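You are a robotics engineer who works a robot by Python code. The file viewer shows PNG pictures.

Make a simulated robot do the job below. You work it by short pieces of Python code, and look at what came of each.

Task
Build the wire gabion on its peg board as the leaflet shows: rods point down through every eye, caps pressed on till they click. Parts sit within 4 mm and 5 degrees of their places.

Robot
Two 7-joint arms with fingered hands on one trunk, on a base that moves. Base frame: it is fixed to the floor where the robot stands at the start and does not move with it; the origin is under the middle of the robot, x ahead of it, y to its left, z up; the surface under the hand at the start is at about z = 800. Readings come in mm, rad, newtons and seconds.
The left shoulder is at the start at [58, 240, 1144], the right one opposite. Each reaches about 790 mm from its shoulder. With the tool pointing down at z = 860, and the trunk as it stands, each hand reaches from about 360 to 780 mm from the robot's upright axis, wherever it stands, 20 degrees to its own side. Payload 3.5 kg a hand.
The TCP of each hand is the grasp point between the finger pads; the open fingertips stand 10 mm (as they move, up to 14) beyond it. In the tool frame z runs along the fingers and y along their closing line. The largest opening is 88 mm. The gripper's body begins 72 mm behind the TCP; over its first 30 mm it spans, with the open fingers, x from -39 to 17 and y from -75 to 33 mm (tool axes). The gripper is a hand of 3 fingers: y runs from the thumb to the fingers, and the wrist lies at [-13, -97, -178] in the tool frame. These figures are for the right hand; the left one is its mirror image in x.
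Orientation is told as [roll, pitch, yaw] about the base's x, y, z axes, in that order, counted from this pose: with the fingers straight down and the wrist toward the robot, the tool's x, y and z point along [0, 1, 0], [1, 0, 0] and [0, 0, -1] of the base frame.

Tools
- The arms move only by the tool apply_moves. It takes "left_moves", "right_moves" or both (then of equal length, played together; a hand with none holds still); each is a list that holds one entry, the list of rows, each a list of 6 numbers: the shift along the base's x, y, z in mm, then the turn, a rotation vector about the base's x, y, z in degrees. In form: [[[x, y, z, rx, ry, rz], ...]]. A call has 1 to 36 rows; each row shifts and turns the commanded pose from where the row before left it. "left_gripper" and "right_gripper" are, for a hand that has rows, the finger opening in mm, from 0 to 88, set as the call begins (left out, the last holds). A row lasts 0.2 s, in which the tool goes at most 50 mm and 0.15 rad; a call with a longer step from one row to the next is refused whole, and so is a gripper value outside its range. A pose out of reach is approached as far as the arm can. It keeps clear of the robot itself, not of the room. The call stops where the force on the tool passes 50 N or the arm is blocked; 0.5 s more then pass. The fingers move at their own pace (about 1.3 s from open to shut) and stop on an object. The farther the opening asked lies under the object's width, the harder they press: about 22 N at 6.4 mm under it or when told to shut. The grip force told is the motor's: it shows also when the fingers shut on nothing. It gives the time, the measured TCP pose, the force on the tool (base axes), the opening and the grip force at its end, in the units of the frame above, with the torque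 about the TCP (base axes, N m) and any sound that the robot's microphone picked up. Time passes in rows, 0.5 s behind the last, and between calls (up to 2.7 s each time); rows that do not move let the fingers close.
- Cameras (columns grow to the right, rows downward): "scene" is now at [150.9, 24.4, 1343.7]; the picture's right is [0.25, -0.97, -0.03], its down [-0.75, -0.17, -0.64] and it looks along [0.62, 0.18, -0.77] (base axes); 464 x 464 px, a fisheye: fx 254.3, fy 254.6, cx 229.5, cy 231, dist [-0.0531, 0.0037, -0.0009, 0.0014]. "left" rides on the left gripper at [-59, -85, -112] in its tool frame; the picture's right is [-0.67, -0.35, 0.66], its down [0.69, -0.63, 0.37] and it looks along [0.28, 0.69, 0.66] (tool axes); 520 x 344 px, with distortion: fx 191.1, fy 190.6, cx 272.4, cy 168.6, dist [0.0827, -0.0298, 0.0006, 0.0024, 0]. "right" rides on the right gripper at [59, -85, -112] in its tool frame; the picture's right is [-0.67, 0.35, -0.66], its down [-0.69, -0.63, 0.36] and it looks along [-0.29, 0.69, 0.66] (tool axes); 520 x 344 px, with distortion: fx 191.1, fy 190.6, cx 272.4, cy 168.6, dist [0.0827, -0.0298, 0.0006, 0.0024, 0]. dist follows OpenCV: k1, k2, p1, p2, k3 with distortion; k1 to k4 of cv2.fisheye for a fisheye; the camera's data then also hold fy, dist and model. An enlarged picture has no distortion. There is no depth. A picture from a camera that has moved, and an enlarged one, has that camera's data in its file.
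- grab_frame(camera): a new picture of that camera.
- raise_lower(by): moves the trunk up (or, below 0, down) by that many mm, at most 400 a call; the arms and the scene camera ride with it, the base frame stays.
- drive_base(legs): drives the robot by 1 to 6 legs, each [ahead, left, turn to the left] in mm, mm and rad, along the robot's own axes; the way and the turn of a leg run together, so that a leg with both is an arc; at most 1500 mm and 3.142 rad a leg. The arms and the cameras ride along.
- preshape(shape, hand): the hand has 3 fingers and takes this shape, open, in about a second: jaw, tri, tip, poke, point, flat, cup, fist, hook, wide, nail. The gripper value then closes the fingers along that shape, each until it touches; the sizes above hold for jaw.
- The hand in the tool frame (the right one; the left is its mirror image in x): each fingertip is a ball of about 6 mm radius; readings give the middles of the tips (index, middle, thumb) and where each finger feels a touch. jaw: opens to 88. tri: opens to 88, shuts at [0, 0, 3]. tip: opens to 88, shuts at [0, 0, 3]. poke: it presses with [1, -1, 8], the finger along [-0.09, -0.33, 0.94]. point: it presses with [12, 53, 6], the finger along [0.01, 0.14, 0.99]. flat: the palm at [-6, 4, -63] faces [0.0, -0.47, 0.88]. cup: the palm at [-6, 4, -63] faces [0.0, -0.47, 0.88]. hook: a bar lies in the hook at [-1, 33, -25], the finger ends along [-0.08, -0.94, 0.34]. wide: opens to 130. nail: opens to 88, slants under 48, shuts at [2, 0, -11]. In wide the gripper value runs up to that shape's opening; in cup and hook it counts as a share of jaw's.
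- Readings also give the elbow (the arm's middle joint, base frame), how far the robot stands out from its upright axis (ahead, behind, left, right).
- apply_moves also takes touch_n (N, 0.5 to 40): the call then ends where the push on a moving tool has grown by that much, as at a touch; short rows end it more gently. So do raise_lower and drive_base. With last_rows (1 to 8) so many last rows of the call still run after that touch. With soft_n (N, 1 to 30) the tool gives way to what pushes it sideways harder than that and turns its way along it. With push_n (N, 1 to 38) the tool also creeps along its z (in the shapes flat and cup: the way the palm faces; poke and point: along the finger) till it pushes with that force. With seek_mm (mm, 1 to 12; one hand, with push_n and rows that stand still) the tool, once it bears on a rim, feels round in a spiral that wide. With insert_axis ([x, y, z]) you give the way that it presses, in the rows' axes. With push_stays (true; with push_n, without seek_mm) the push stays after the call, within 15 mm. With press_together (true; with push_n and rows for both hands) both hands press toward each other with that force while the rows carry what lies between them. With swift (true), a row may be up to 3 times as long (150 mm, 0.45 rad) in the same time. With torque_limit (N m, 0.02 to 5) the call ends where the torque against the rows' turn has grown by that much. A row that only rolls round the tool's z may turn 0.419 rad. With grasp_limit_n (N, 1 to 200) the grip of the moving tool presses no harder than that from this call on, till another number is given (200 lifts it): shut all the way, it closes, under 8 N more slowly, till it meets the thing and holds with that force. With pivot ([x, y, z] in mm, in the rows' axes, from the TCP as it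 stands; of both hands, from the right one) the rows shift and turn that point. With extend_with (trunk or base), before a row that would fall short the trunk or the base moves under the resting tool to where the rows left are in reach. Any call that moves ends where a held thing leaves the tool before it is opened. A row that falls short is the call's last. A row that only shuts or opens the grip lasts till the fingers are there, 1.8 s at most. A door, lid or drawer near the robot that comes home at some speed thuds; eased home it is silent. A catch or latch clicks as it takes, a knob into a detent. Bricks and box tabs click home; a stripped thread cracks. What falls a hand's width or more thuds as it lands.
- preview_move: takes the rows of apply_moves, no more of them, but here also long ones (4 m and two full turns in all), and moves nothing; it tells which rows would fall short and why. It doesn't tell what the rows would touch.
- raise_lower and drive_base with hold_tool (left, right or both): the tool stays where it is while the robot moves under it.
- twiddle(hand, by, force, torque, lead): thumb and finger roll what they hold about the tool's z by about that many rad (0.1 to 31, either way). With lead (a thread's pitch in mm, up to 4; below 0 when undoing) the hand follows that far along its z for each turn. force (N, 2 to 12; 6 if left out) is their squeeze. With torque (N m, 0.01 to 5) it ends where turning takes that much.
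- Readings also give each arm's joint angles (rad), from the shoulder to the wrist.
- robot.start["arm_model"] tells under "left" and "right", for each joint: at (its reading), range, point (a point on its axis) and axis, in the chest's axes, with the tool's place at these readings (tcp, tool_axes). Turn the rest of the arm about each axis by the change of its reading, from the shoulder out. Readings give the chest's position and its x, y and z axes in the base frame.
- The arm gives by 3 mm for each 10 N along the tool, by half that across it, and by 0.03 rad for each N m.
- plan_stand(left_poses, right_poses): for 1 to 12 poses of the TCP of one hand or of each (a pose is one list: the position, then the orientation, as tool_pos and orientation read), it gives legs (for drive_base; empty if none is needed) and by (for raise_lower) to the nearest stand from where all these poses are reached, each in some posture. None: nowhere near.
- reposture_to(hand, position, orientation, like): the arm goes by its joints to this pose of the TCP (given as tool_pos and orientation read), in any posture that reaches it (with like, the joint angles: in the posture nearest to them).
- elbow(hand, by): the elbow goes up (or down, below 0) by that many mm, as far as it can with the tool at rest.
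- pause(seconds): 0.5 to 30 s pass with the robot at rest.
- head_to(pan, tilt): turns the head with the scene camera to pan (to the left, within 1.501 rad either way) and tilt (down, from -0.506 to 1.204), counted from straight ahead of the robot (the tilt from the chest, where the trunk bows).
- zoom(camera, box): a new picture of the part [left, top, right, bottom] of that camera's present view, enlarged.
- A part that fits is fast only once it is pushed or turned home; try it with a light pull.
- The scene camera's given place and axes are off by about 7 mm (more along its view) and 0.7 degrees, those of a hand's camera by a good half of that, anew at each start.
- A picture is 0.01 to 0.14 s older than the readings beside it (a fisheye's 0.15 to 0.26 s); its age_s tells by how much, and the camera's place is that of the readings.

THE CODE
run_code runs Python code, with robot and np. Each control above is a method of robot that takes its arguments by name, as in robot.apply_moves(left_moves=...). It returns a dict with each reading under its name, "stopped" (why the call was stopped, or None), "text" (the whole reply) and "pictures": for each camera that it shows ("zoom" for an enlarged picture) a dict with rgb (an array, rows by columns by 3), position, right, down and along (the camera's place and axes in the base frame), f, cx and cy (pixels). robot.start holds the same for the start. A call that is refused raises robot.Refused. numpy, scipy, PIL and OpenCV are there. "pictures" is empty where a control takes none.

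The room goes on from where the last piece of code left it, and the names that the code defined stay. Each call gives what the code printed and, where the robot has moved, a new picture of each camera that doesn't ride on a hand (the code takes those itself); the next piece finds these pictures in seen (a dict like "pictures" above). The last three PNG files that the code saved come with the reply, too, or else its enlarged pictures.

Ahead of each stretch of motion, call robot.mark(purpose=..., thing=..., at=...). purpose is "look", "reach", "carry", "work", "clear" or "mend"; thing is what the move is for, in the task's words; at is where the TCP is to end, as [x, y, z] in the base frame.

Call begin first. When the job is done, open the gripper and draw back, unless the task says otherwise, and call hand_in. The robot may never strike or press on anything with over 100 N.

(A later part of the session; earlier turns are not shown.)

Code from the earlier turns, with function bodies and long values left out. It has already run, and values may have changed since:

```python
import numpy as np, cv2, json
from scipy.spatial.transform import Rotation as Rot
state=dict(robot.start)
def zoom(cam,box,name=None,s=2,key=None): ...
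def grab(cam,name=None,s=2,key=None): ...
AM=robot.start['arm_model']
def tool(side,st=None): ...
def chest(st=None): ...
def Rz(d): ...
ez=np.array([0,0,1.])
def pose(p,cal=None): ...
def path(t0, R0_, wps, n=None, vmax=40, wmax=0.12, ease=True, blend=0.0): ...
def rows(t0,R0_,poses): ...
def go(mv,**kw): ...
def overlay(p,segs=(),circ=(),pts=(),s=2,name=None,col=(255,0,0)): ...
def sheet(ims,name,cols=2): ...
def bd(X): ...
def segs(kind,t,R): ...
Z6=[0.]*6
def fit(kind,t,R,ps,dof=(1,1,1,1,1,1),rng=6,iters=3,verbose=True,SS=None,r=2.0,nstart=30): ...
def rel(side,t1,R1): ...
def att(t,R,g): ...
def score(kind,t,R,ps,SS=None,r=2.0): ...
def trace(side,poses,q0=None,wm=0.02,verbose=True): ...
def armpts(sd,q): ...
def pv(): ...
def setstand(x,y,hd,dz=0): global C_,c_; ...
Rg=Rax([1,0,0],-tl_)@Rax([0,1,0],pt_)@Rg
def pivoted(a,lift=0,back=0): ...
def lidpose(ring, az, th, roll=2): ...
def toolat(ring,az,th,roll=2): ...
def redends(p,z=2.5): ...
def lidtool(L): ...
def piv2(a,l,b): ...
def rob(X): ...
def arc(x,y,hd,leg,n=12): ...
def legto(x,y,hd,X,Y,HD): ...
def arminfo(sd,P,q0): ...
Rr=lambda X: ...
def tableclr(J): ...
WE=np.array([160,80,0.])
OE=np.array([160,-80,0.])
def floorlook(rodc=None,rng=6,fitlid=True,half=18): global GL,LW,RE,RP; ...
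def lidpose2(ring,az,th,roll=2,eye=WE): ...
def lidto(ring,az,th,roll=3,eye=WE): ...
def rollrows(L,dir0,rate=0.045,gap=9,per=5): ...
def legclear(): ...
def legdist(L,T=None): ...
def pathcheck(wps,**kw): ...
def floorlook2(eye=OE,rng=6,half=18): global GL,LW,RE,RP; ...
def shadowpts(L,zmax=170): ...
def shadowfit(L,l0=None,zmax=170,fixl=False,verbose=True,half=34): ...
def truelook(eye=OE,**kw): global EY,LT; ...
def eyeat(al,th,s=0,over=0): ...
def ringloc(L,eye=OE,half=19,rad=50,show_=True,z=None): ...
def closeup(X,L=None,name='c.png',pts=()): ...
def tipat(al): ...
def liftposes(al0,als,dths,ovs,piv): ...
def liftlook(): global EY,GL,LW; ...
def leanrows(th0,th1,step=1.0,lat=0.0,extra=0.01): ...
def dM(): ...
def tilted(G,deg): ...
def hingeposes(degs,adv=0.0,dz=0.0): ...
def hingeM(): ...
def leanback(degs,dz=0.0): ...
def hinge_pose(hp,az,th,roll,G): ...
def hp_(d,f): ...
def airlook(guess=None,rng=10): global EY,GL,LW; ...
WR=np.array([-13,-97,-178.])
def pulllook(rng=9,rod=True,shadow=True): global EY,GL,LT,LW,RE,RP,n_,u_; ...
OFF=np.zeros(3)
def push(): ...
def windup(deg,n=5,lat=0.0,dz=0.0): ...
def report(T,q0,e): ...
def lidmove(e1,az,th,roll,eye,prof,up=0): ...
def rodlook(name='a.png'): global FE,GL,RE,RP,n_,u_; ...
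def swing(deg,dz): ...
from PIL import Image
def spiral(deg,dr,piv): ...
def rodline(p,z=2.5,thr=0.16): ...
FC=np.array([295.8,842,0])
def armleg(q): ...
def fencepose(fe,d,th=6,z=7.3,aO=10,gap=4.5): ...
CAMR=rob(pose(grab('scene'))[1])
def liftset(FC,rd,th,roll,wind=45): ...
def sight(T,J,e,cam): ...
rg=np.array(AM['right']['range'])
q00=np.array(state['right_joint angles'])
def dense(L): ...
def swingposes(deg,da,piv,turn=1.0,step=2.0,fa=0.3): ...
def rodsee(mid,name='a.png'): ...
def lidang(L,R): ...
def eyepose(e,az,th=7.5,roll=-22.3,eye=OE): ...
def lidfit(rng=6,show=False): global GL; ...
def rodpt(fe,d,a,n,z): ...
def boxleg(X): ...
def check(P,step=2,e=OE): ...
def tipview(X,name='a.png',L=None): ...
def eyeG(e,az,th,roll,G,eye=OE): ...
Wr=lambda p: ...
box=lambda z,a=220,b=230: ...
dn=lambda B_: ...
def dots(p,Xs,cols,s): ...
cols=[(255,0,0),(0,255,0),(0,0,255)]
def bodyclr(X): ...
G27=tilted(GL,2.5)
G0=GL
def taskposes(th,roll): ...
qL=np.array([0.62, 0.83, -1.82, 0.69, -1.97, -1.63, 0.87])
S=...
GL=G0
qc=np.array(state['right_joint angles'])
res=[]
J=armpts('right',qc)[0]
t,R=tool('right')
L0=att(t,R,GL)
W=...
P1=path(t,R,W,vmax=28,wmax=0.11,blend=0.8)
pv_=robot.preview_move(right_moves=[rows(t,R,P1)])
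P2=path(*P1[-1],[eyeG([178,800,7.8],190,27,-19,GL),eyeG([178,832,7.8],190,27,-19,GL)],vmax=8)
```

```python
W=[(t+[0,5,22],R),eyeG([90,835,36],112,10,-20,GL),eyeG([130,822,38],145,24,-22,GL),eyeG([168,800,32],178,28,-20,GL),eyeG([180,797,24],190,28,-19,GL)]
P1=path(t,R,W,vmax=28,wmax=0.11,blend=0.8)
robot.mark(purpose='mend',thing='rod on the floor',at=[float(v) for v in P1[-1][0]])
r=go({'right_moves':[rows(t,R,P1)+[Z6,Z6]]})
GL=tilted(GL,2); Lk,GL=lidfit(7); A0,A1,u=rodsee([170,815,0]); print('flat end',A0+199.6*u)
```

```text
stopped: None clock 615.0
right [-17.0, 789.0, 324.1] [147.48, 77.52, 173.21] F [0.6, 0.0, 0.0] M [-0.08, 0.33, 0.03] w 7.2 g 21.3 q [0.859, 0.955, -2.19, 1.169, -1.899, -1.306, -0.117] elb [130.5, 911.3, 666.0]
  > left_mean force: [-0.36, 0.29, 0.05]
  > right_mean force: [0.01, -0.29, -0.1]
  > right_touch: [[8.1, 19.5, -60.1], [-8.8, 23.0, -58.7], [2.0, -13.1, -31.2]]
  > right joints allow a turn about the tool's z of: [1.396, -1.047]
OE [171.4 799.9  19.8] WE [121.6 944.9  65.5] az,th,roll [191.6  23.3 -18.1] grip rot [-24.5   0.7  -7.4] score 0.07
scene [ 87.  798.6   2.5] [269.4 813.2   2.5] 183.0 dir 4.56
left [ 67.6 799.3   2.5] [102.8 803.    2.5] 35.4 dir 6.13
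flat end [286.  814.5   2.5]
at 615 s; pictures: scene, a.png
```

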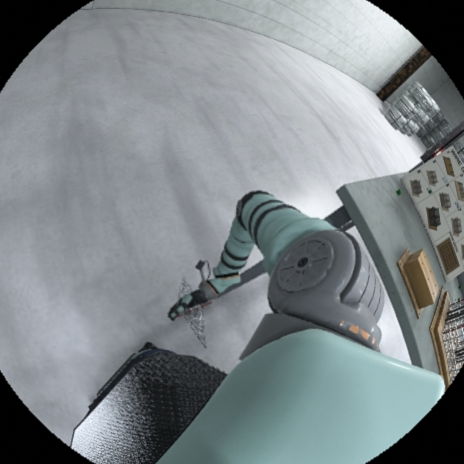

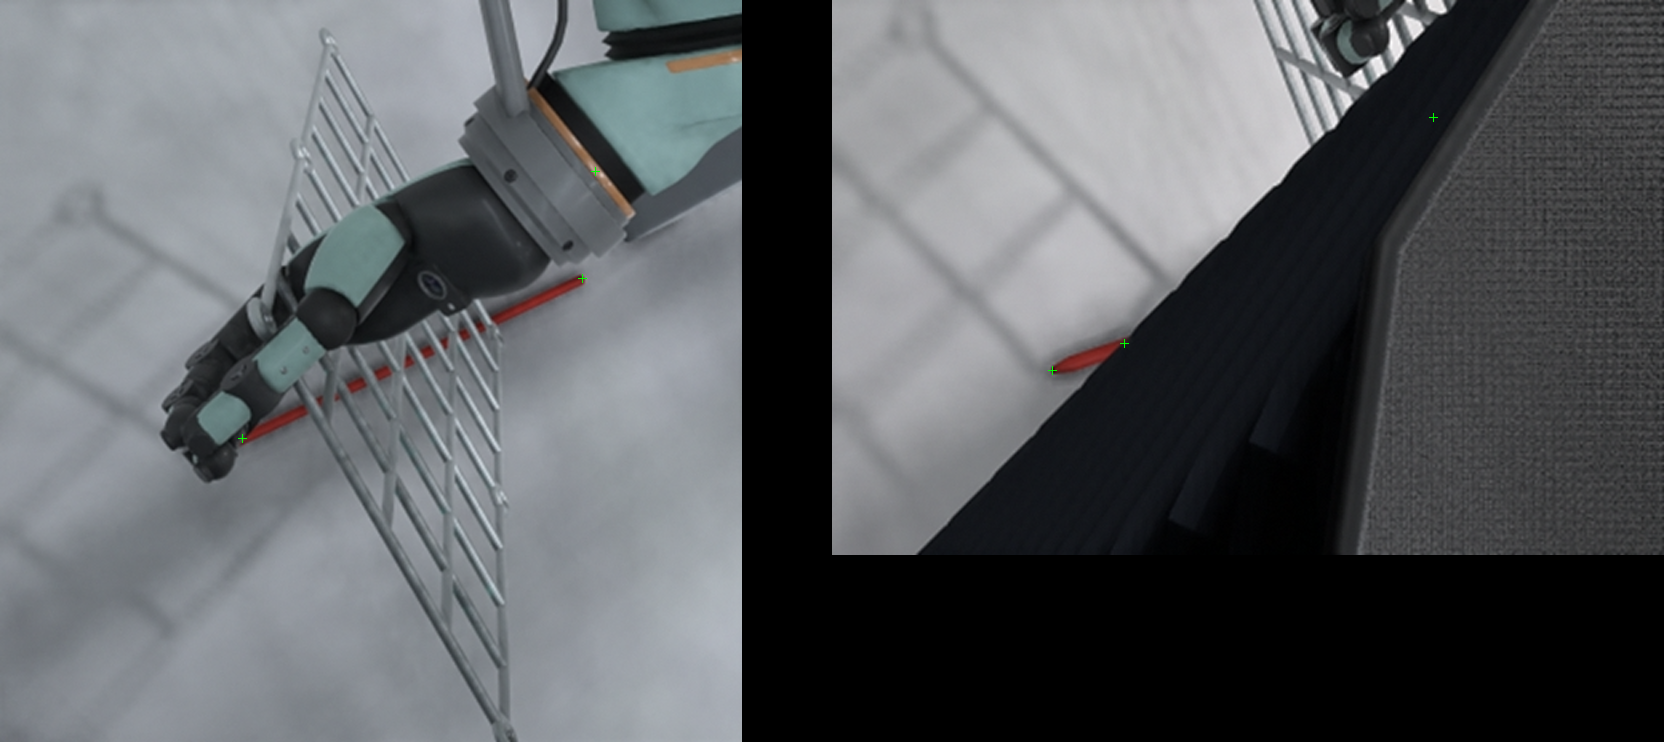

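```python
def lidfit(rng=5,show=False,tl=(0,-3,3,-6,-9,6,-13,9)):
    t,R=tool('right'); pr=[zoom('right',[250,0,460,140]),zoom('right',[330,0,520,150]),zoom('right',[200,60,440,300])]; best=None
    for d_ in tl:
        Lk=fit('flat',*att(t,R,tilted(GL,d_)),pr,rng=rng,verbose=False,nstart=14); sc=score('flat',*Lk,pr)
        if best is None or sc>best[0]: best=(sc,Lk)
        if sc>0.25: break
    sc,Lk=best; G=rel('right',*Lk)
    print('OE',Lk[0]+Lk[1]@OE+OFF,'WE',Lk[0]+Lk[1]@WE+OFF,'az,th,roll',np.round(lidang(Lk,R),1),'grip rot',np.degrees(Rot.from_matrix(G[1]@Rg.T).as_rotvec()).round(1),'score %.2f'%sc)
    if show: sheet([overlay(p,segs('flat',*Lk),s=1.3) for p in pr],'b.png')
    return Lk,G
Lk,GL=lidfit(6,True)
RE=A1.copy(); u_=u.copy(); RP=RE-199.6*u_; n_=np.cross(ez,u_); FE=RE*[1,1,0]; d=np.degrees(np.arctan2(u_[1],u_[0])); e0=Lk[0]+Lk[1]@OE+OFF; print(RP,'a %.1f n %.1f'%((e0-RP)@u_,(e0-RP)@n_))
```

```text
OE [202.9 799.6  35.2] WE [153.3 944.7  80.8] az,th,roll [187.9  32.5 -19.8] grip rot [-34.2   1.9  -6.4] score 0.24
[ 70.5 797.3   2.5] a 132.2 n -8.2
at 615 s; pictures: b.png
```

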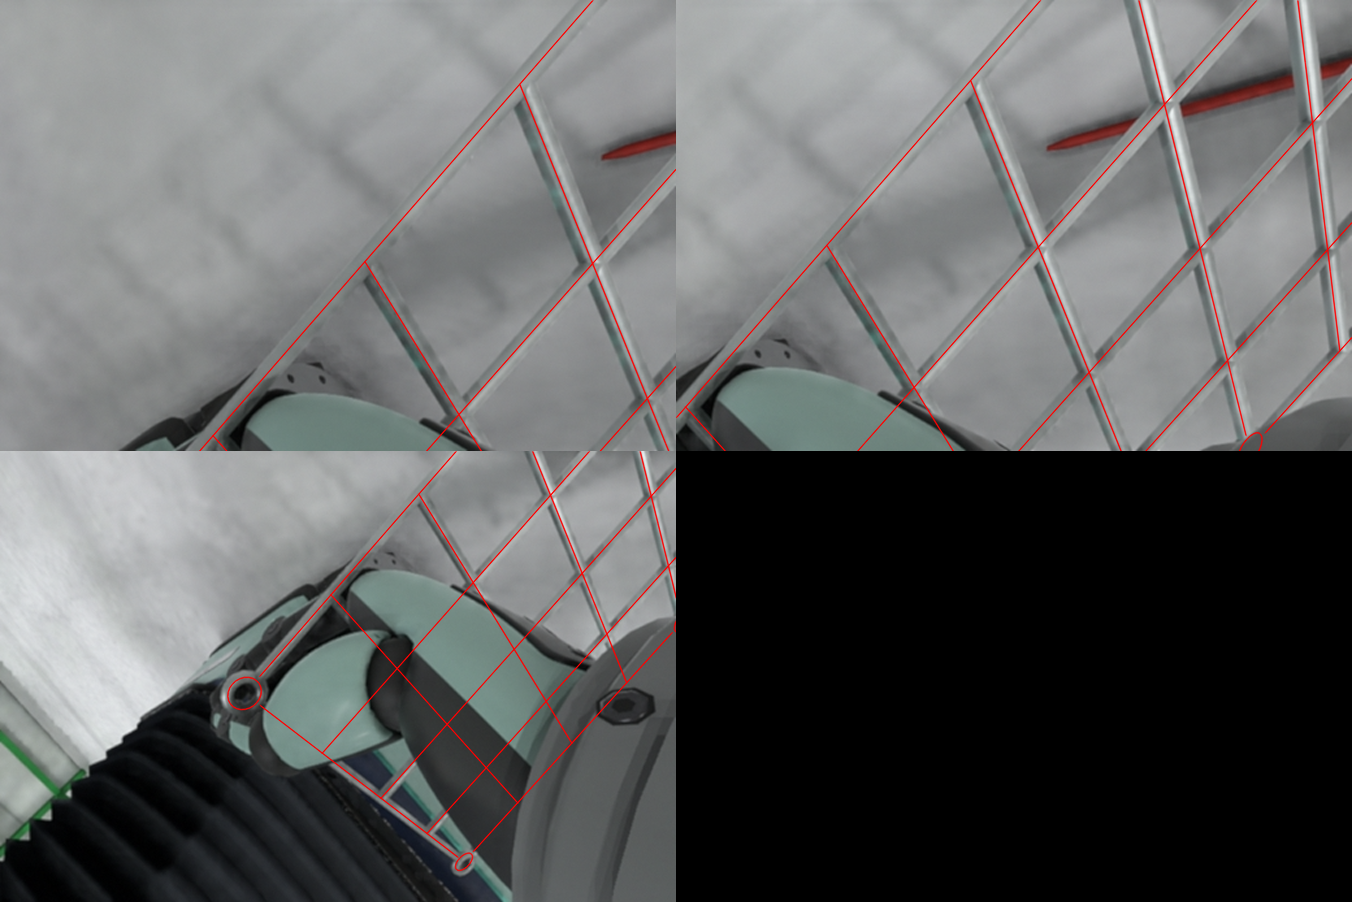

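```python
t,R=tool('right')
W=[eyeG(rodpt(FE,d,116,-24,24),189,29,-19.5,GL),eyeG(rodpt(FE,d,112,-24,10),190,28,-19.5,GL)]
P1=path(t,R,W,vmax=14,wmax=0.06,blend=0.3); check(P1,2)
P2=path(*P1[-1],[eyeG(rodpt(FE,d,112,19,7.5),190,28,-19.5,GL)],vmax=8); check(P1+P2,40);
import re
print([l for l in robot.start['text'].split('\n') if 'push' in l])
```

```text
0 OE [190.3 785.7  25.7] WE [141.1 930.6  72.2] lid-leg 114 wrist [170. 842. 376.] arm-leg 125 cam-leg 215 body 47 err 0.0 [0.79, 0.92, -2.12, 1.09, -1.96, -1.36, -0.07]
1 OE [183.6 782.3  10. ] WE [132.7 926.4  57.2] lid-leg 122 wrist [172. 840. 361.] arm-leg 123 cam-leg 213 body 48 err 0.0 [0.74, 0.87, -2.07, 0.97, -2.0, -1.42, -0.0]
0 OE [190.3 785.7  25.7] WE [141.1 930.6  72.2] lid-leg 114 wrist [170. 842. 376.] arm-leg 125 cam-leg 215 body 47 err 0.0 [0.79, 0.92, -2.12, 1.09, -1.96, -1.36, -0.07]
8 OE [180.2 825.1   7.5] WE [129.3 969.3  54.7] lid-leg 118 wrist [169. 883. 358.] arm-leg 127 cam-leg 223 body 66 err 0.0 [0.74, 0.87, -1.94, 0.86, -2.12, -1.46, 0.17]
[]
at 615 s; pictures: none, as the robot has not moved
```

```python
P1=path(t,R,W,vmax=9,wmax=0.06,blend=0.3)
robot.mark(purpose='mend',thing='rod on the floor',at=[float(v) for v in P2[-1][0]])
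r=go({'right_moves':[rows(t,R,P1)]})
t1,_=tool('right')
r=go({'right_moves':[[Z6]*4]},push_n=1.3,insert_axis=[0,0,-1]); print(tool('right')[0]-t1)
Lk,GL=lidfit(6); e0=Lk[0]+Lk[1]@OE+OFF; print('a %.1f n %.1f'%((e0-RP)@u_,(e0-RP)@n_))
```

```text
stopped: None clock 616.3
right [-12.6, 770.9, 316.7] [151.78, 73.11, 179.22] F [0.2, 0.2, 0.0] M [-0.05, 0.33, -0.01] w 6.9 g 22.1 q [0.784, 0.869, -2.157, 1.012, -1.915, -1.438, -0.045] elb [126.1, 887.5, 643.8]
  > right_touch: [[7.7, 20.1, -60.2], [-9.0, 23.5, -59.5], [1.8, -13.0, -30.5]]
  > right joints allow a turn about the tool's z of: [1.222, -0.873]
stopped: None clock 617.4
right [-11.7, 769.8, 315.1] [151.55, 73.22, 179.05] F [0.2, 0.6, 0.4] M [-0.08, 0.28, 0.0] w 6.0 g 22.0 q [0.782, 0.866, -2.157, 1.007, -1.915, -1.438, -0.044] elb [125.5, 886.6, 643.2]
  > left_mean force: [0.16, -0.05, -0.16]
  > right_mean force: [0.09, -0.09, -0.16]
  > right_touch: [[7.8, 19.7, -60.4], [-10.1, 23.3, -59.3], [1.7, -13.5, -30.7]]
  > right joints allow a turn about the tool's z of: [1.222, -0.873]
[ 0.9 -1.1 -1.6]
OE [187.8 783.6   9.3] WE [135.4 927.2  56.5] az,th,roll [190.3  28.8 -19.6] grip rot [-34.7   1.3  -6.2] score 0.22
a 115.9 n -23.0
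at 617 s; pictures: scene, 6051_zoom.png, 6052_zoom.png, 6053_zoom.png
```

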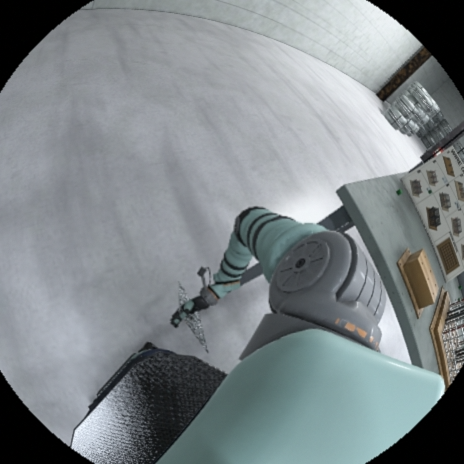

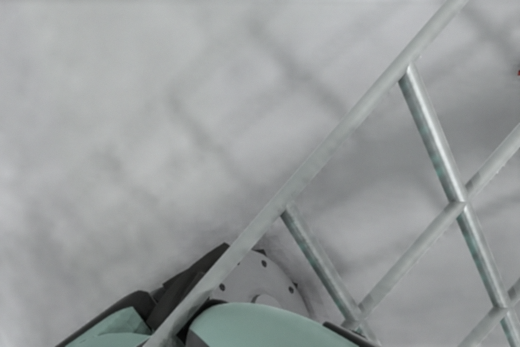

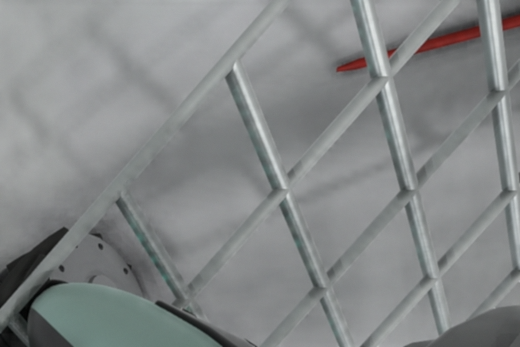

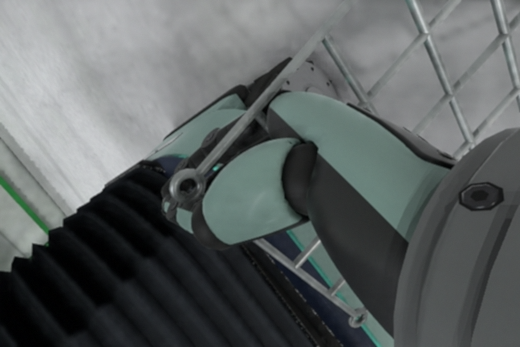

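```python
t,R=tool('right'); D=42*n_-4*u_
rw=[[0,0,-0.8,0,0,0]]+[[float(v) for v in np.r_[D*w_,0,0,0]] for w_ in np.array([0.5,1,1,1,1,1,1,1,0.5])/8]
r=go({'right_moves':[rw+[Z6]]},push_n=1.0,insert_axis=[0,0,-1]); print(tool('right')[0]-t)
Lk,GL=lidfit(6); A0,A1,u=rodsee([170,835,0]); print('flat end',A0+199.6*u)
```

```text
stopped: None clock 619.9
right [-19.9, 810.8, 311.2] [151.83, 73.28, 179.22] F [-0.6, 0.3, -0.1] M [-0.04, 0.2, -0.02] w 6.5 g 22.0 q [0.817, 0.853, -2.142, 0.901, -1.927, -1.494, 0.099] elb [116.6, 892.7, 640.9]
  > right_touch: [[7.7, 19.8, -60.5], [-10.5, 23.3, -59.1], [1.7, -12.8, -30.0]]
  > right joints allow a turn about the tool's z of: [0.873, -0.698]
[-8.2 41.  -3.9]
OE [181.2 824.2   6.8] WE [129.3 968.3  53.2] az,th,roll [190.1  29.2 -19.4] grip rot [-35.1   1.5  -6. ] score 0.24
scene [ 72.4 823.7   2.5] [266.9 839.7   2.5] 195.1 dir 4.71
left [ 65.4 824.7   2.5] [172.9 833.6   2.5] 107.9 dir 4.78
flat end [271.3 840.    2.5]
at 620 s; pictures: scene, a.png
```

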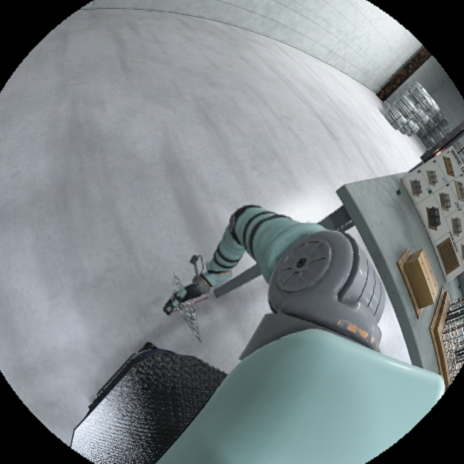

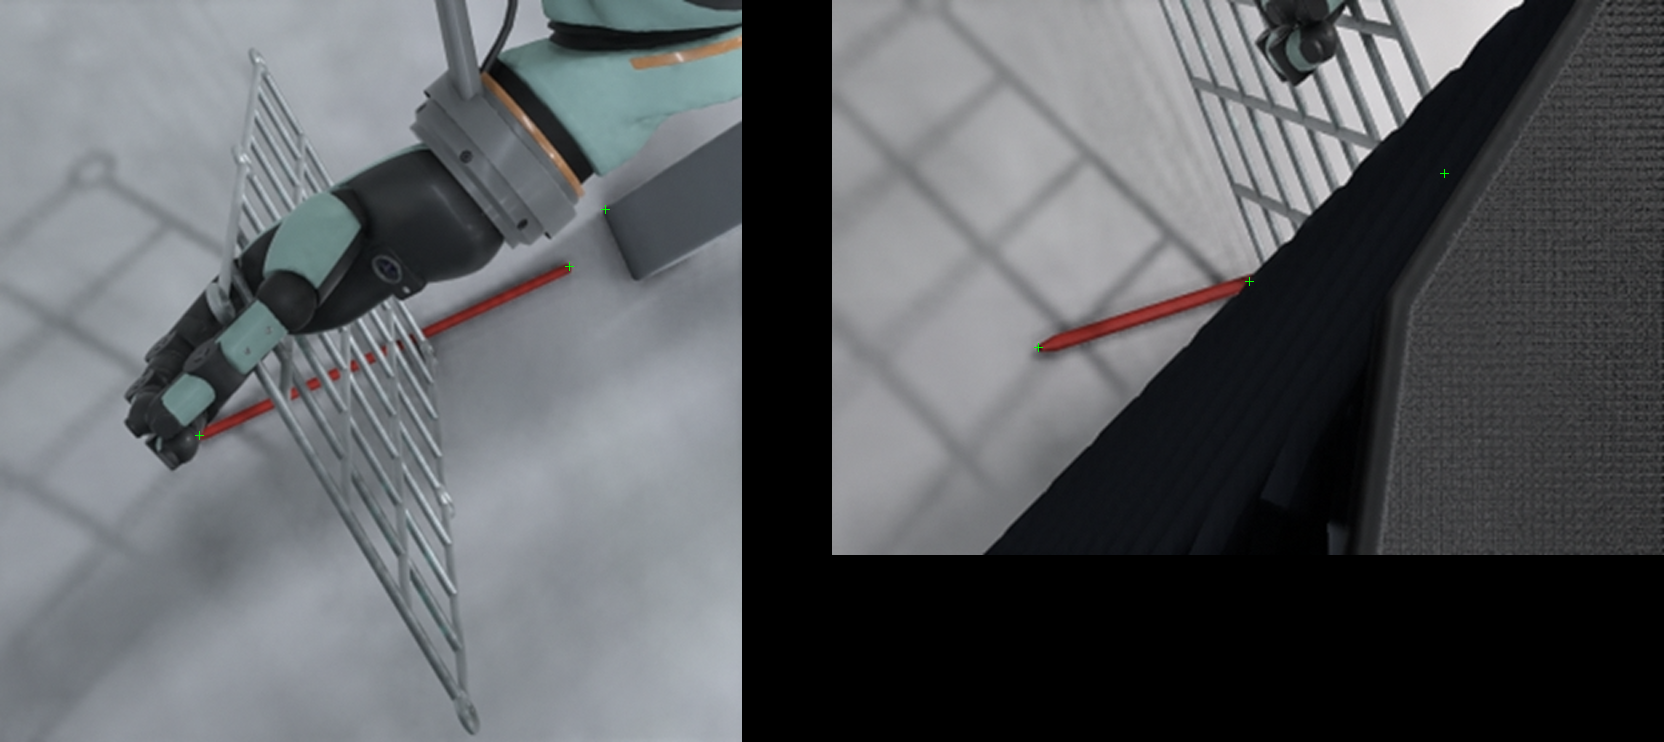

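```python
RE=A1.copy(); u_=u.copy(); RP=RE-199.6*u_; n_=np.cross(ez,u_); FE=RE*[1,1,0]; d=np.degrees(np.arctan2(u_[1],u_[0])); print(RP,d)
e0=Lk[0]+Lk[1]@OE+OFF; t,R=tool('right')
for th,roll in((12,12),(12,18),(18,12),(18,18),(18,24),(24,18),(28,18)):
    print('th',th,'roll',roll)
    for a_ in(-16,26):
        T=eyeG(rodpt(FE,d,a_,0,7.3),180+d,th,roll,GL,WE); L=att(*T,GL); X=rob(dense(L)); q=trace('right',[T,T],q0=qL,verbose=False)[-1]; J,tt,_=armpts('right',q)
        k=np.argmin([bodyclr(x[None]) for x in X[::3]])*3; dd=pose(grab('scene'))[1]-rodpt(FE,d,a_,0,7.3); dd/=np.linalg.norm(dd)
        print('   a',a_,'body %.0f'%bodyclr(X),X[k].round(0),'q4 %.2f'%q[3],'wrist',J[5].round(0),'armleg %.0f'%boxleg(np.linspace(J[3],J[5],12)),'view %.0f'%np.degrees(np.arcsin(dd@L[1][:,2])))
```

```text
[ 67.9 823.3   2.5] 4.706250483900831
th 12 roll 12
   a -16 body 26 [ 173. -236.  307.] q4 0.21 wrist [154. 882. 318.] armleg 142 view -3
   a 26 body 64 [ 155. -274.  307.] q4 0.20 wrist [195. 881. 331.] armleg 101 view -5
th 12 roll 18
   a -16 body 39 [ 199. -248.  304.] q4 0.20 wrist [153. 904. 324.] armleg 148 view -3
   a 26 body 77 [ 181. -287.  304.] q4 0.20 wrist [193. 903. 337.] armleg 109 view -5
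th 18 roll 12
   a -16 body 0 [ 186. -208.  299.] q4 0.37 wrist [122. 883. 313.] armleg 174 view 3
   a 26 body 35 [ 171. -244.  306.] q4 0.21 wrist [163. 884. 321.] armleg 133 view 1
th 18 roll 18
   a -16 body 10 [ 212. -221.  295.] q4 0.21 wrist [121. 907. 317.] armleg 179 view 3
   a 26 body 48 [ 199. -257.  307.] q4 0.20 wrist [162. 907. 328.] armleg 140 view 1
th 18 roll 24
   a -16 body 27 [ 221. -236.  265.] q4 0.20 wrist [120. 927. 324.] armleg 186 view 3
   a 26 body 61 [ 224. -271.  301.] q4 0.20 wrist [160. 926. 335.] armleg 149 view 1
th 24 roll 18
   a -16 body 0 [ 215. -198.  266.] q4 0.31 wrist [ 90. 908. 313.] armleg 209 view 9
   a 26 body 17 [ 216. -227.  302.] q4 0.21 wrist [131. 909. 320.] armleg 170 view 7
th 28 roll 18
   a -16 body 0 [ 213. -188.  240.] q4 0.49 wrist [ 69. 906. 314.] armleg 230 view 13
   a 26 body 4 [ 214. -215.  275.] q4 0.26 wrist [110. 909. 316.] armleg 190 view 11
at 620 s; pictures: none, as the robot has not moved
```

```python
G30=tilted(GL,4.5); G21=tilted(GL,14); print(np.degrees(Rot.from_matrix(G30[1]@Rg.T).as_rotvec()).round(1),np.degrees(Rot.from_matrix(G21[1]@Rg.T).as_rotvec()).round(1))
FC=FE+29*u_
def tp(roll,th0=17,th1=23):
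    S=[]
    for a_,th,G,al in((-43,th0,G30,0),(-4,th1,G30,0),(-4,th1-9.5,G21,0),(-4,th1-9.5,G21,20),(-4,th1-7,G21,33)):
        e=FC-u_*(200*np.cos(np.radians(al))-a_)+[0,0,7.3+200*np.sin(np.radians(al))]; T=eyeG(e,180+d,th,roll,G,WE); S.append((T,e,dense(att(*T,G))))
    return S
slab=lambda X: np.hypot(np.maximum(-234-bd(X)[:,0],0),np.maximum(bd(X)[:,1]-635,0)).min()
res=[]
for roll in(10,16):
  S=tp(roll); Wp=np.array([T[0]+T[1]@WR for T,e,D in S]); DD=np.vstack([D[::4] for T,e,D in S]+[np.linspace(RP,FC,10)])
  for hd in range(-60,190,10):
    Q=Rz(hd); fp=np.array([[sx*230,sy*230,0] for sx in(-1,0,1) for sy in(-1,0,1)])@Q.T
    for x in range(-420,300,20):
      for y in range(360,1400,20):
        o=np.array([x,y,0]); shp=o+Q@[170,-238,864]; wr=np.linalg.norm(Wp-shp,axis=1).max()
        if wr>590: continue
        b=bodyclr((DD-o)@Q)
        if b<20 or slab((o+fp*0.75))<10 or boxleg(o+fp)<30 or slab(shp[None])<60: continue
        res.append((wr,b,hd,x,y,roll))
res.sort(); seen_h={}
for r_ in res:
    if (r_[2],r_[5]) not in seen_h: seen_h[(r_[2],r_[5])]=r_
for k in sorted(seen_h): print(np.round(seen_h[k]).astype(int).tolist())
```

```text
[-30.6   1.   -6.4] [-21.2   0.   -7.3]
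[539, 37, -60, 240, 1160, 10]
[545, 56, -60, 240, 1180, 16]
[539, 30, -50, 200, 1160, 10]
[545, 49, -50, 200, 1180, 16]
[539, 29, -40, 140, 1160, 10]
[545, 69, -40, 140, 1200, 16]
[539, 39, -30, 100, 1160, 10]
[545, 78, -30, 100, 1200, 16]
[539, 58, -20, 40, 1160, 10]
[545, 49, -20, 40, 1180, 16]
[539, 44, -10, 0, 1140, 10]
[545, 30, -10, 0, 1160, 16]
[539, 31, 0, -40, 1120, 10]
[545, 36, 0, -40, 1160, 16]
[540, 20, 10, -100, 1100, 10]
[546, 23, 10, -80, 1140, 16]
[542, 27, 20, -120, 1100, 10]
[548, 21, 20, -140, 1120, 16]
[546, 26, 30, -160, 1080, 10]
[551, 23, 30, -180, 1100, 16]
[550, 27, 40, -240, 1020, 10]
[556, 21, 40, -200, 1080, 16]
[553, 24, 50, -260, 980, 10]
[561, 27, 50, -260, 1020, 16]
[558, 25, 60, -300, 900, 10]
[565, 27, 60, -300, 940, 16]
[560, 20, 70, -300, 840, 10]
[566, 21, 70, -300, 880, 16]
[563, 21, 80, -300, 740, 10]
[569, 23, 80, -300, 800, 16]
[565, 28, 90, -280, 700, 10]
[570, 26, 90, -280, 740, 16]
[569, 27, 100, -260, 660, 10]
[574, 23, 100, -260, 700, 16]
[573, 22, 110, -220, 560, 10]
[581, 23, 110, -220, 580, 16]
[581, 27, 120, -180, 500, 10]
[586, 22, 120, -160, 500, 16]
[581, 21, 130, -120, 460, 10]
[589, 23, 130, -100, 460, 16]
[583, 22, 140, -20, 400, 10]
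[590, 21, 140, -40, 440, 16]
[581, 21, 150, 40, 400, 10]
[590, 22, 160, 40, 420, 10]
at 620 s; pictures: none, as the robot has not moved
```

```python
def evalstand(x,y,hd,S,q0=qL,verbose=False):
    setstand(x,y,hd); o_=np.array([x,y,0]); Q=Rz(hd); cam=o_+Q@CAMR; o=[]; q=q0
    for T,e,D in S:
        q=trace('right',[T,T,T],q0=q,verbose=False)[-1]; J,tt,_=armpts('right',q); Hh=np.array([T[0]+T[1]@p_ for p_ in([0,0,14],[0,30,-20],[0,-35,-20],[59,-85,-112])])
        nrm=np.cross(D[7]-D[0],D[-1]-D[0]); nrm=np.linalg.svd(D-D.mean(0),full_matrices=False)[2][2]; nrm*=np.sign(nrm@u_); dd=(cam-e)/np.linalg.norm(cam-e)
        o.append((q[3],np.minimum(q-rg[:,0],rg[:,1]-q)[[0,1,2,4,5,6]].min(),boxleg(np.linspace(J[3],J[5],12)),tableclr(J),bodyclr((D-o_)@Q),bodyclr((Hh-o_)@Q)-15,sight(T,J,e,cam),np.degrees(np.arcsin(dd@nrm))))
        if verbose: print('    ',np.round(o[-1],2).tolist(),q.round(2).tolist(),'el',J[3].round(0),'wr',J[5].round(0))
    o=np.array(o); print((x,y,hd),'q4 %.2f m %.2f armleg %.0f table %.0f lidbody %.0f handbody %.0f sight %.0f'%tuple(o.min(0)[:7]),'view',o[:,7].round(0).tolist()); return o
for roll in(10,16):
    S=tp(roll); print('roll',roll)
    for st in((-123.3,453.2,119.6),(-150,480,125),(-180,510,120),(-220,570,110),(-260,670,100),(-280,720,90),(-300,860,70),(-240,1030,40),(-100,1110,10),(-60,440,135),(0,410,145)):
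        evalstand(*st,S)
c_,C_=chest()
```

```text
roll 10
(-123.3, 453.2, 119.6) q4 0.69 m 0.70 armleg 106 table 78 lidbody 0 handbody 85 sight 15 view [2.0, 6.0, -3.0, -5.0, -4.0]
(-150, 480, 125) q4 0.61 m 0.77 armleg 106 table 124 lidbody 21 handbody 58 sight 14 view [-0.0, 4.0, -6.0, -8.0, -7.0]
(-180, 510, 120) q4 0.63 m 0.72 armleg 106 table 124 lidbody 21 handbody 39 sight 5 view [-1.0, 4.0, -6.0, -8.0, -7.0]
(-220, 570, 110) q4 0.73 m 0.61 armleg 106 table 115 lidbody 18 handbody 3 sight -11 view [0.0, 4.0, -5.0, -7.0, -6.0]
(-260, 670, 100) q4 0.77 m 0.49 armleg 106 table 128 lidbody 25 handbody -9 sight -9 view [2.0, 6.0, -4.0, -6.0, -5.0]
(-280, 720, 90) q4 0.82 m 0.36 armleg 106 table 115 lidbody 28 handbody -15 sight -1 view [3.0, 7.0, -2.0, -4.0, -3.0]
(-300, 860, 70) q4 0.85 m 0.15 armleg 101 table 109 lidbody 27 handbody -9 sight 14 view [8.0, 12.0, 2.0, 1.0, 2.0]
(-240, 1030, 40) q4 0.94 m 0.00 armleg 46 table 62 lidbody 35 handbody 14 sight -16 view [17.0, 20.0, 11.0, 10.0, 11.0]
(-100, 1110, 10) q4 0.03 m 0.00 armleg 14 table 62 lidbody 30 handbody 6 sight -23 view [26.0, 30.0, 21.0, 20.0, 22.0]
(-60, 440, 135) q4 0.69 m 0.84 armleg 106 table 117 lidbody 3 handbody 87 sight 28 view [1.0, 5.0, -4.0, -6.0, -5.0]
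(0, 410, 145) q4 0.61 m 0.93 armleg 106 table 125 lidbody 19 handbody 122 sight 44 view [2.0, 6.0, -3.0, -5.0, -5.0]
roll 16
(-123.3, 453.2, 119.6) q4 0.42 m 0.71 armleg 118 table 89 lidbody 12 handbody 116 sight 45 view [2.0, 6.0, -3.0, -5.0, -4.0]
(-150, 480, 125) q4 0.26 m 0.78 armleg 118 table 133 lidbody 37 handbody 86 sight 42 view [-0.0, 4.0, -6.0, -8.0, -7.0]
(-180, 510, 120) q4 0.35 m 0.73 armleg 118 table 133 lidbody 34 handbody 65 sight 32 view [-1.0, 4.0, -6.0, -8.0, -7.0]
(-220, 570, 110) q4 0.58 m 0.61 armleg 118 table 126 lidbody 26 handbody 24 sight 13 view [0.0, 4.0, -5.0, -7.0, -6.0]
(-260, 670, 100) q4 0.69 m 0.49 armleg 118 table 140 lidbody 28 handbody -12 sight -13 view [2.0, 6.0, -4.0, -6.0, -5.0]
(-280, 720, 90) q4 0.75 m 0.37 armleg 118 table 127 lidbody 26 handbody -15 sight -27 view [3.0, 7.0, -2.0, -4.0, -3.0]
(-300, 860, 70) q4 0.81 m 0.16 armleg 118 table 124 lidbody 14 handbody -15 sight -13 view [8.0, 12.0, 2.0, 1.0, 2.0]
(-240, 1030, 40) q4 0.92 m 0.00 armleg 71 table 79 lidbody 9 handbody -14 sight -14 view [17.0, 20.0, 11.0, 10.0, 11.0]
(-100, 1110, 10) q4 0.03 m 0.00 armleg 8 table 60 lidbody 0 handbody -7 sight -52 view [26.0, 30.0, 21.0, 20.0, 22.0]
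(-60, 440, 135) q4 0.43 m 0.85 armleg 118 table 125 lidbody 22 handbody 118 sight 57 view [1.0, 5.0, -4.0, -6.0, -5.0]
(0, 410, 145) q4 0.24 m 0.88 armleg 118 table 132 lidbody 29 handbody 153 sight 73 view [2.0, 6.0, -3.0, -5.0, -5.0]
at 620 s; pictures: none, as the robot has not moved
```

```python
for roll,th0 in((12,12),(14,12)):
    S=tp(roll,th0,22); evalstand(-123.3,453.2,119.6,S,verbose=True)
c_,C_=chest()
tl,Rl=tool('left'); pl=grab('left'); Rc,cpos=pose(pl); camoff=Rl.T@(cpos-tl); print(camoff,rob(tl))
tgt=np.array([92,825,7.])
for cp in([560,120,560],[520,100,480],[520,60,420],[480,100,600]):
  for dy in(0,-15):
    Rn=Rz(dy)@Rl; tn=Wr(cp)-Rn@camoff; P=path(tl,Rl,[(tn,Rn)],vmax=45); qs=trace('left',P,verbose=False); q=qs[-1]; J,tt,_=armpts('left',q)
    v=(Rz(dy)@Rc).T@(tgt-Wr(cp)); rgl=np.array(AM['left']['range'])
    print(cp,dy,'tcp',rob(tn).round(0),'px',(191*v[:2]/v[2]+[272,168]).round(0),'dist %.0f'%np.linalg.norm(v),q.round(2).tolist(),'err %.1f'%np.linalg.norm(tt-tn),'elbow',rob(J[3]).round(0),'wrist',rob(J[5]).round(0))
```

```text
[0.27, 0.77, 144.08, 228.0, 28.01, 95.48, 42.97, -2.72] [0.63, 0.56, -1.66, 0.27, -1.88, -2.09, 1.19] el [ 85. 815. 586.] wr [152. 888. 316.]
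     [0.66, 0.76, 159.75, 204.0, 13.63, 95.04, 26.07, 5.24] [0.7, 0.73, -1.81, 0.66, -1.99, -1.63, 0.86] el [108. 857. 613.] wr [136. 887. 329.]
     [0.62, 0.78, 119.92, 189.0, 60.78, 102.75, 42.85, -4.25] [0.66, 0.79, -1.79, 0.62, -2.0, -1.76, 0.94] el [127. 855. 621.] wr [179. 896. 341.]
     [1.17, 0.72, 108.8, 112.0, 79.12, 118.13, 45.08, -6.03] [0.74, 1.12, -1.84, 1.17, -2.08, -1.54, 0.71] el [174. 907. 697.] wr [191. 897. 410.]
     [1.41, 0.71, 103.77, 80.0, 92.34, 138.94, 45.12, -5.41] [0.77, 1.29, -1.86, 1.41, -2.13, -1.42, 0.62] el [192. 922. 740.] wr [197. 898. 454.]
(-123.3, 453.2, 119.6) q4 0.27 m 0.71 armleg 104 table 80 lidbody 14 handbody 95 sight 26 view [-3.0, 5.0, -4.0, -6.0, -5.0]
     [0.22, 0.75, 146.25, 231.0, 32.12, 105.81, 53.43, -2.72] [0.63, 0.55, -1.65, 0.22, -1.86, -2.11, 1.27] el [ 80. 814. 584.] wr [152. 896. 319.]
     [0.03, 0.83, 161.24, 247.0, 17.89, 105.4, 35.91, 5.24] [0.65, 0.44, -1.69, 0.03, -1.9, -2.03, 1.29] el [ 54. 798. 573.] wr [137. 899. 318.]
     [0.03, 0.71, 123.81, 234.0, 64.96, 112.29, 53.57, -4.25] [0.62, 0.51, -1.67, 0.03, -1.89, -2.16, 1.37] el [ 77. 803. 580.] wr [180. 909. 333.]
     [0.03, 0.2, 121.4, 230.0, 82.23, 126.14, 55.86, -6.03] [0.63, 0.56, -1.48, 0.03, -1.72, -2.66, 1.73] el [ 81. 817. 586.] wr [193. 929. 346.]
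     [0.15, 0.0, 126.82, 218.0, 94.33, 145.65, 55.82, -5.41] [0.61, 0.63, -1.17, 0.15, -1.87, -2.86, 1.91] el [ 95. 835. 597.] wr [198. 944. 352.]
(-123.3, 453.2, 119.6) q4 0.03 m 0.00 armleg 121 table 218 lidbody 18 handbody 105 sight 36 view [-3.0, 5.0, -4.0, -6.0, -5.0]
[ -56.2  -79.1 -104.7] [363.5 267.7 893.6]
[560, 120, 560] 0 tcp [595.   8. 479.] px [365. 392.] dist 815 [1.4, 0.72, -1.58, 1.09, 0.23, 0.81, 1.81] err 0.0 elbow [421. 342. 708.] wrist [582. 207. 512.]
[560, 120, 560] -15 tcp [565.   2. 479.] px [333. 321.] dist 815 [1.45, 0.64, -1.62, 0.94, -0.09, 1.08, 1.9] err 0.0 elbow [431. 317. 709.] wrist [604. 199. 512.]
[520, 100, 480] 0 tcp [555. -12. 399.] px [372. 374.] dist 733 [1.29, 0.5, -1.64, 0.79, 0.26, 0.96, 1.64] err 0.0 elbow [396. 291. 657.] wrist [542. 187. 432.]
[520, 100, 480] -15 tcp [525. -18. 399.] px [337. 307.] dist 733 [1.33, 0.39, -1.68, 0.58, -0.08, 1.24, 1.72] err 0.0 elbow [400. 259. 655.] wrist [563. 179. 432.]
[520, 60, 420] 0 tcp [555. -52. 339.] px [389. 384.] dist 670 [1.24, 0.13, -1.68, 0.2, 0.21, 1.08, 1.67] err 5.9 elbow [360. 189. 624.] wrist [526. 143. 394.]
[520, 60, 420] -15 tcp [525. -58. 339.] px [350. 311.] dist 670 [1.26, 0.12, -1.67, 0.2, -0.07, 1.18, 1.72] err 8.5 elbow [366. 186. 629.] wrist [537. 137. 404.]
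[480, 100, 600] 0 tcp [515. -12. 519.] px [330. 372.] dist 802 [1.32, 0.9, -1.5, 1.61, 0.51, 0.45, 1.61] err 0.0 elbow [397. 395. 720.] wrist [502. 187. 552.]
[480, 100, 600] -15 tcp [485. -18. 519.] px [304. 314.] dist 802 [1.42, 0.85, -1.61, 1.52, 0.1, 0.66, 1.88] err 0.0 elbow [418. 376. 733.] wrist [524. 179. 552.]
at 620 s; pictures: none, as the robot has not moved
```

```python
pr=grab('right')
def vis(p,X):
    Rc,tc=pose(p); v=(X-tc)@Rc; return X[(v[:,2]>30)&(np.hypot(v[:,0],v[:,1])<1.7*v[:,2])]
Xs=[vis(pr,dn(box(z,215,210))) for z in(0,150,300)]+[vis(pr,dn(box(z,245,150))) for z in(300,450)]
Image.fromarray(dots(pr,Xs,cols+[(255,255,0),(255,0,255)],3)).save('b.png'); print(rob(pose(pr)[1]))
```

```text
[ 298.5 -399.   368.3]
at 620 s; pictures: b.png
```

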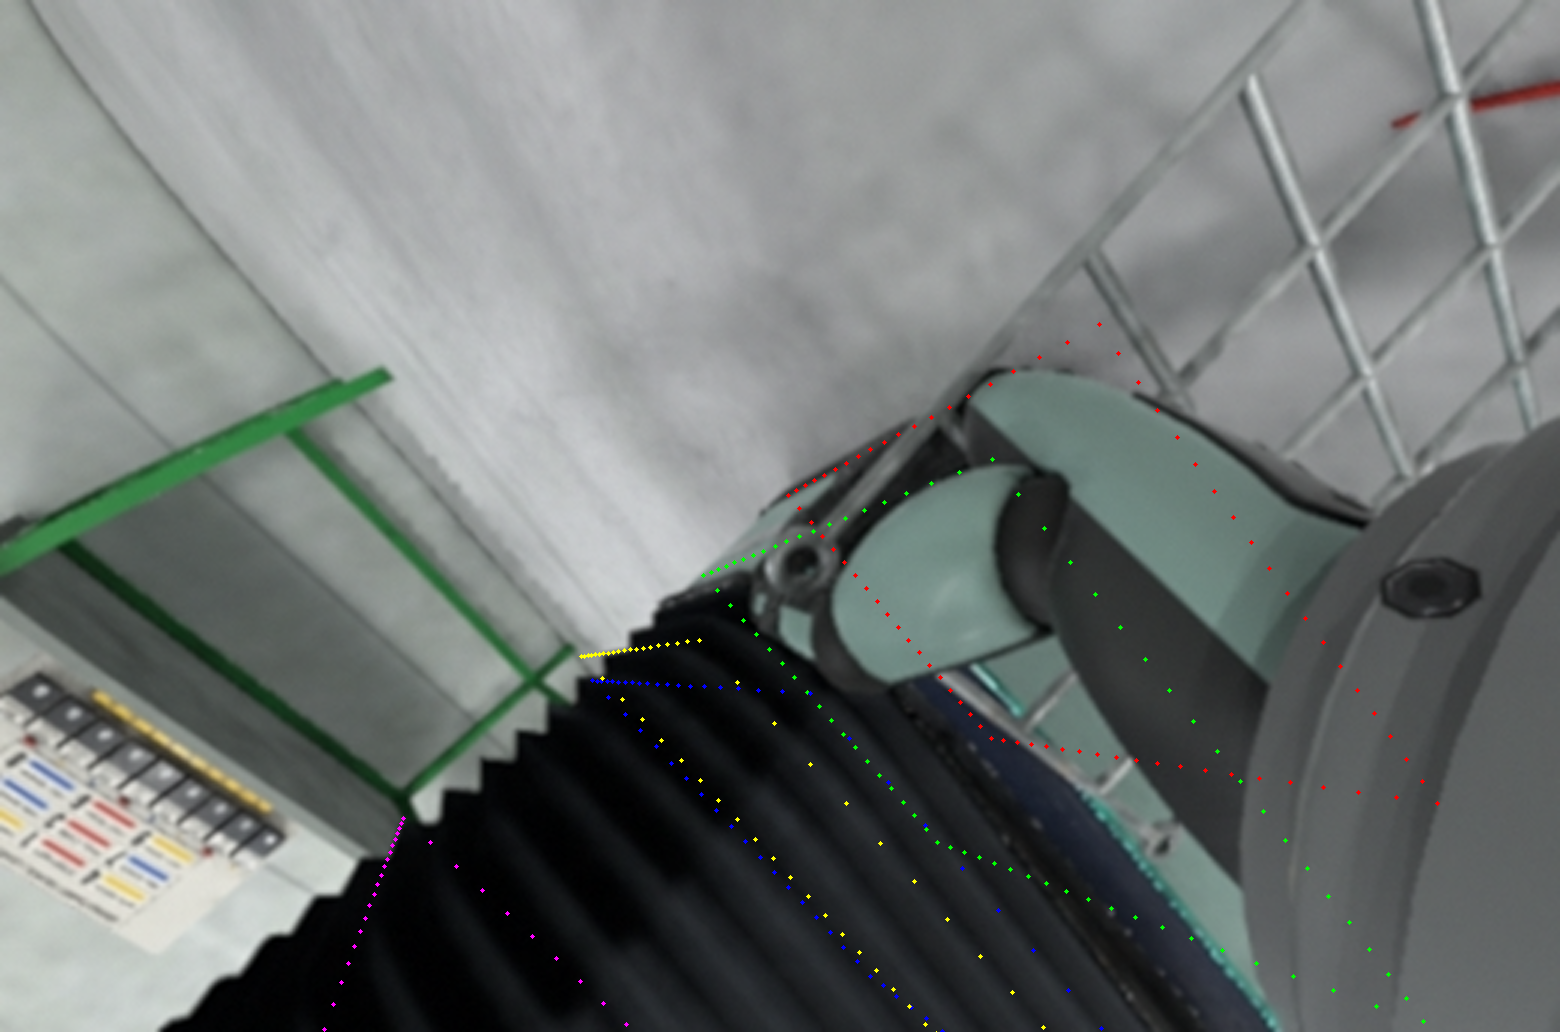

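```python
def bodyclr(X):
    ax,ay=np.abs(X[:,0]),np.abs(X[:,1])
    lo=np.maximum(np.hypot(np.maximum(ax-175,0),np.maximum(ay-170,0))-42,0); lo=np.hypot(lo,np.maximum(X[:,2]-240,0))
    hi=np.hypot(np.maximum(ax-205,0),np.maximum(ay-125,0))-42; return min(lo.min(),hi.min())
t,R=tool('right'); Gs=tilted(GL,16); print(np.degrees(Rot.from_matrix(Gs[1]@Rg.T).as_rotvec()).round(1))
T0=eyeG([35,800,42],186,0,-24,Gs); print(T0[0],T0[1][:,2])
P1=path(t,R,[(t-7*n_+[0,0,8],R),(t-10*n_+[0,0,28],R),T0],vmax=18,wmax=0.08,blend=0.4); qs=check(P1,2)
G0=GL; GL=Gs; check([T0],1); GL=G0
# left hand to its viewing place
Rn=Rz(-22)@Rl; tn=Wr([540,120,540])-Rn@camoff; PL=path(tl,Rl,[(tn,Rn)],vmax=45); v=(Rz(-22)@Rc).T@(tgt-Wr([540,120,540])); print(191*v[:2]/v[2]+[272,168],len(PL))
print(robot.preview_move(left_moves=[rows(tl,Rl,PL)])['text'])
```

```text
[-19.2  -0.2  -7.5]
[ -5.2 792.4 397.4] [-0.8 -0.4  0.4]
0 OE [181.6 819.3  13.3] WE [129.7 963.4  59.7] lid-leg 117 wrist [165. 876. 364.] arm-leg 130 cam-leg 225 body 69 err 0.1 [0.81, 0.88, -2.1, 0.96, -1.98, -1.45, 0.07]
2 OE [171.8 811.6  36. ] WE [125.3 956.3  86. ] lid-leg 128 wrist [171. 865. 387.] arm-leg 123 cam-leg 216 body 80 err 0.1 [0.8, 1.0, -2.03, 1.15, -2.04, -1.39, -0.02]
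4 OE [138.6 805.7  43.2] WE [109.6 951.4 102.6] lid-leg 162 wrist [186. 846. 393.] arm-leg 109 cam-leg 194 body 76 err 0.0 [0.7, 1.04, -1.92, 1.18, -2.02, -1.52, -0.05]
6 OE [112.2 803.7  51.9] WE [ 96.9 949.  117. ] lid-leg 189 wrist [194. 832. 396.] arm-leg 102 cam-leg 179 body 71 err 0.0 [0.64, 1.06, -1.85, 1.21, -2.0, -1.62, -0.07]
0 OE [ 35. 800.  42.] WE [ 19.7 945.4 107.1] lid-leg 260 wrist [194. 832. 396.] arm-leg 102 cam-leg 179 body 61 err 0.1 [0.71, 1.03, -2.0, 1.2, -1.87, -1.68, -0.09]
[317.2 291.2] 13
every row is in reach
left fingertips at the last pose, as now bent (base frame): [[-393.0, 928.0, 464.0], [-428.0, 923.0, 462.0], [-402.0, 903.0, 464.0]]
at 620 s; pictures: scene
```

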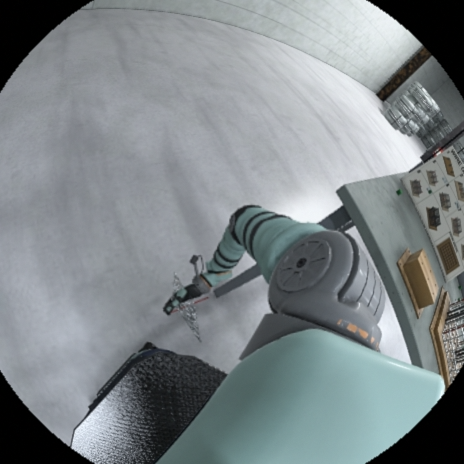

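```python
P1=path(t,R,[(t-7*n_+[0,0,8],R),(t-10*n_+[0,0,28],R),T0],n=13,vmax=18,wmax=0.08,blend=0.4)
robot.mark(purpose='mend',thing='lid',at=[float(v) for v in T0[0]])
r=go({'right_moves':[rows(t,R,P1)],'left_moves':[rows(tl,Rl,PL)]})
r=go({'right_moves':[[Z6]*6]},right_gripper=20)
G0=GL; GL=tilted(G0,12); Lk,GL=lidfit(7,True)
```

```text
stopped: None clock 623.1
right [-3.0, 792.4, 396.9] [147.31, 57.81, 166.79] F [0.2, -0.2, -4.0] M [-0.04, 0.15, 0.01] w 6.9 g 22.4 q [0.724, 1.037, -2.019, 1.208, -1.857, -1.689, -0.098] elb [164.2, 892.7, 675.0]
left [-389.5, 912.0, 458.0] [-75.34, -0.46, 72.59] F [-0.7, 0.3, 0.8] M [-0.02, 0.01, 0.01] w 13.9 g 0.0 q [1.424, 0.609, -1.642, 0.918, -0.195, 1.183, 1.85] elb [-604.7, 667.5, 699.7]
  > right_touch: [[8.1, 20.1, -59.4], [-10.8, 23.2, -59.6], [2.0, -11.8, -30.5]]
  > left joints allow a turn about the tool's z of: [0.349, -1.047]
  > right joints allow a turn about the tool's z of: [1.571, -1.222]
stopped: None clock 626.2
right [-4.7, 791.8, 398.1] [147.31, 58.16, 166.67] F [0.4, -0.1, -0.1] M [-0.07, 0.12, 0.01] w 18.2 g 0.5 q [0.726, 1.04, -2.023, 1.216, -1.859, -1.684, -0.103] elb [162.8, 897.3, 679.1]
  > left_mean force: [-0.12, 0.01, 0.0]
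  > right_mean force: [0.13, -0.13, -1.13]
  > right_touch: [[8.6, 20.4, -57.0], [-10.2, 22.3, -57.0], [5.4, -21.9, -35.7]]
  > right joints allow a turn about the tool's z of: [1.571, -1.222]
OE [ 42. 803.  42.] WE [ 18.5 946.3 109.2] az,th,roll [188.7   1.4 -24.8] grip rot [-19.6  -3.   -7.5] score 0.25
at 626 s; pictures: scene, b.png
```

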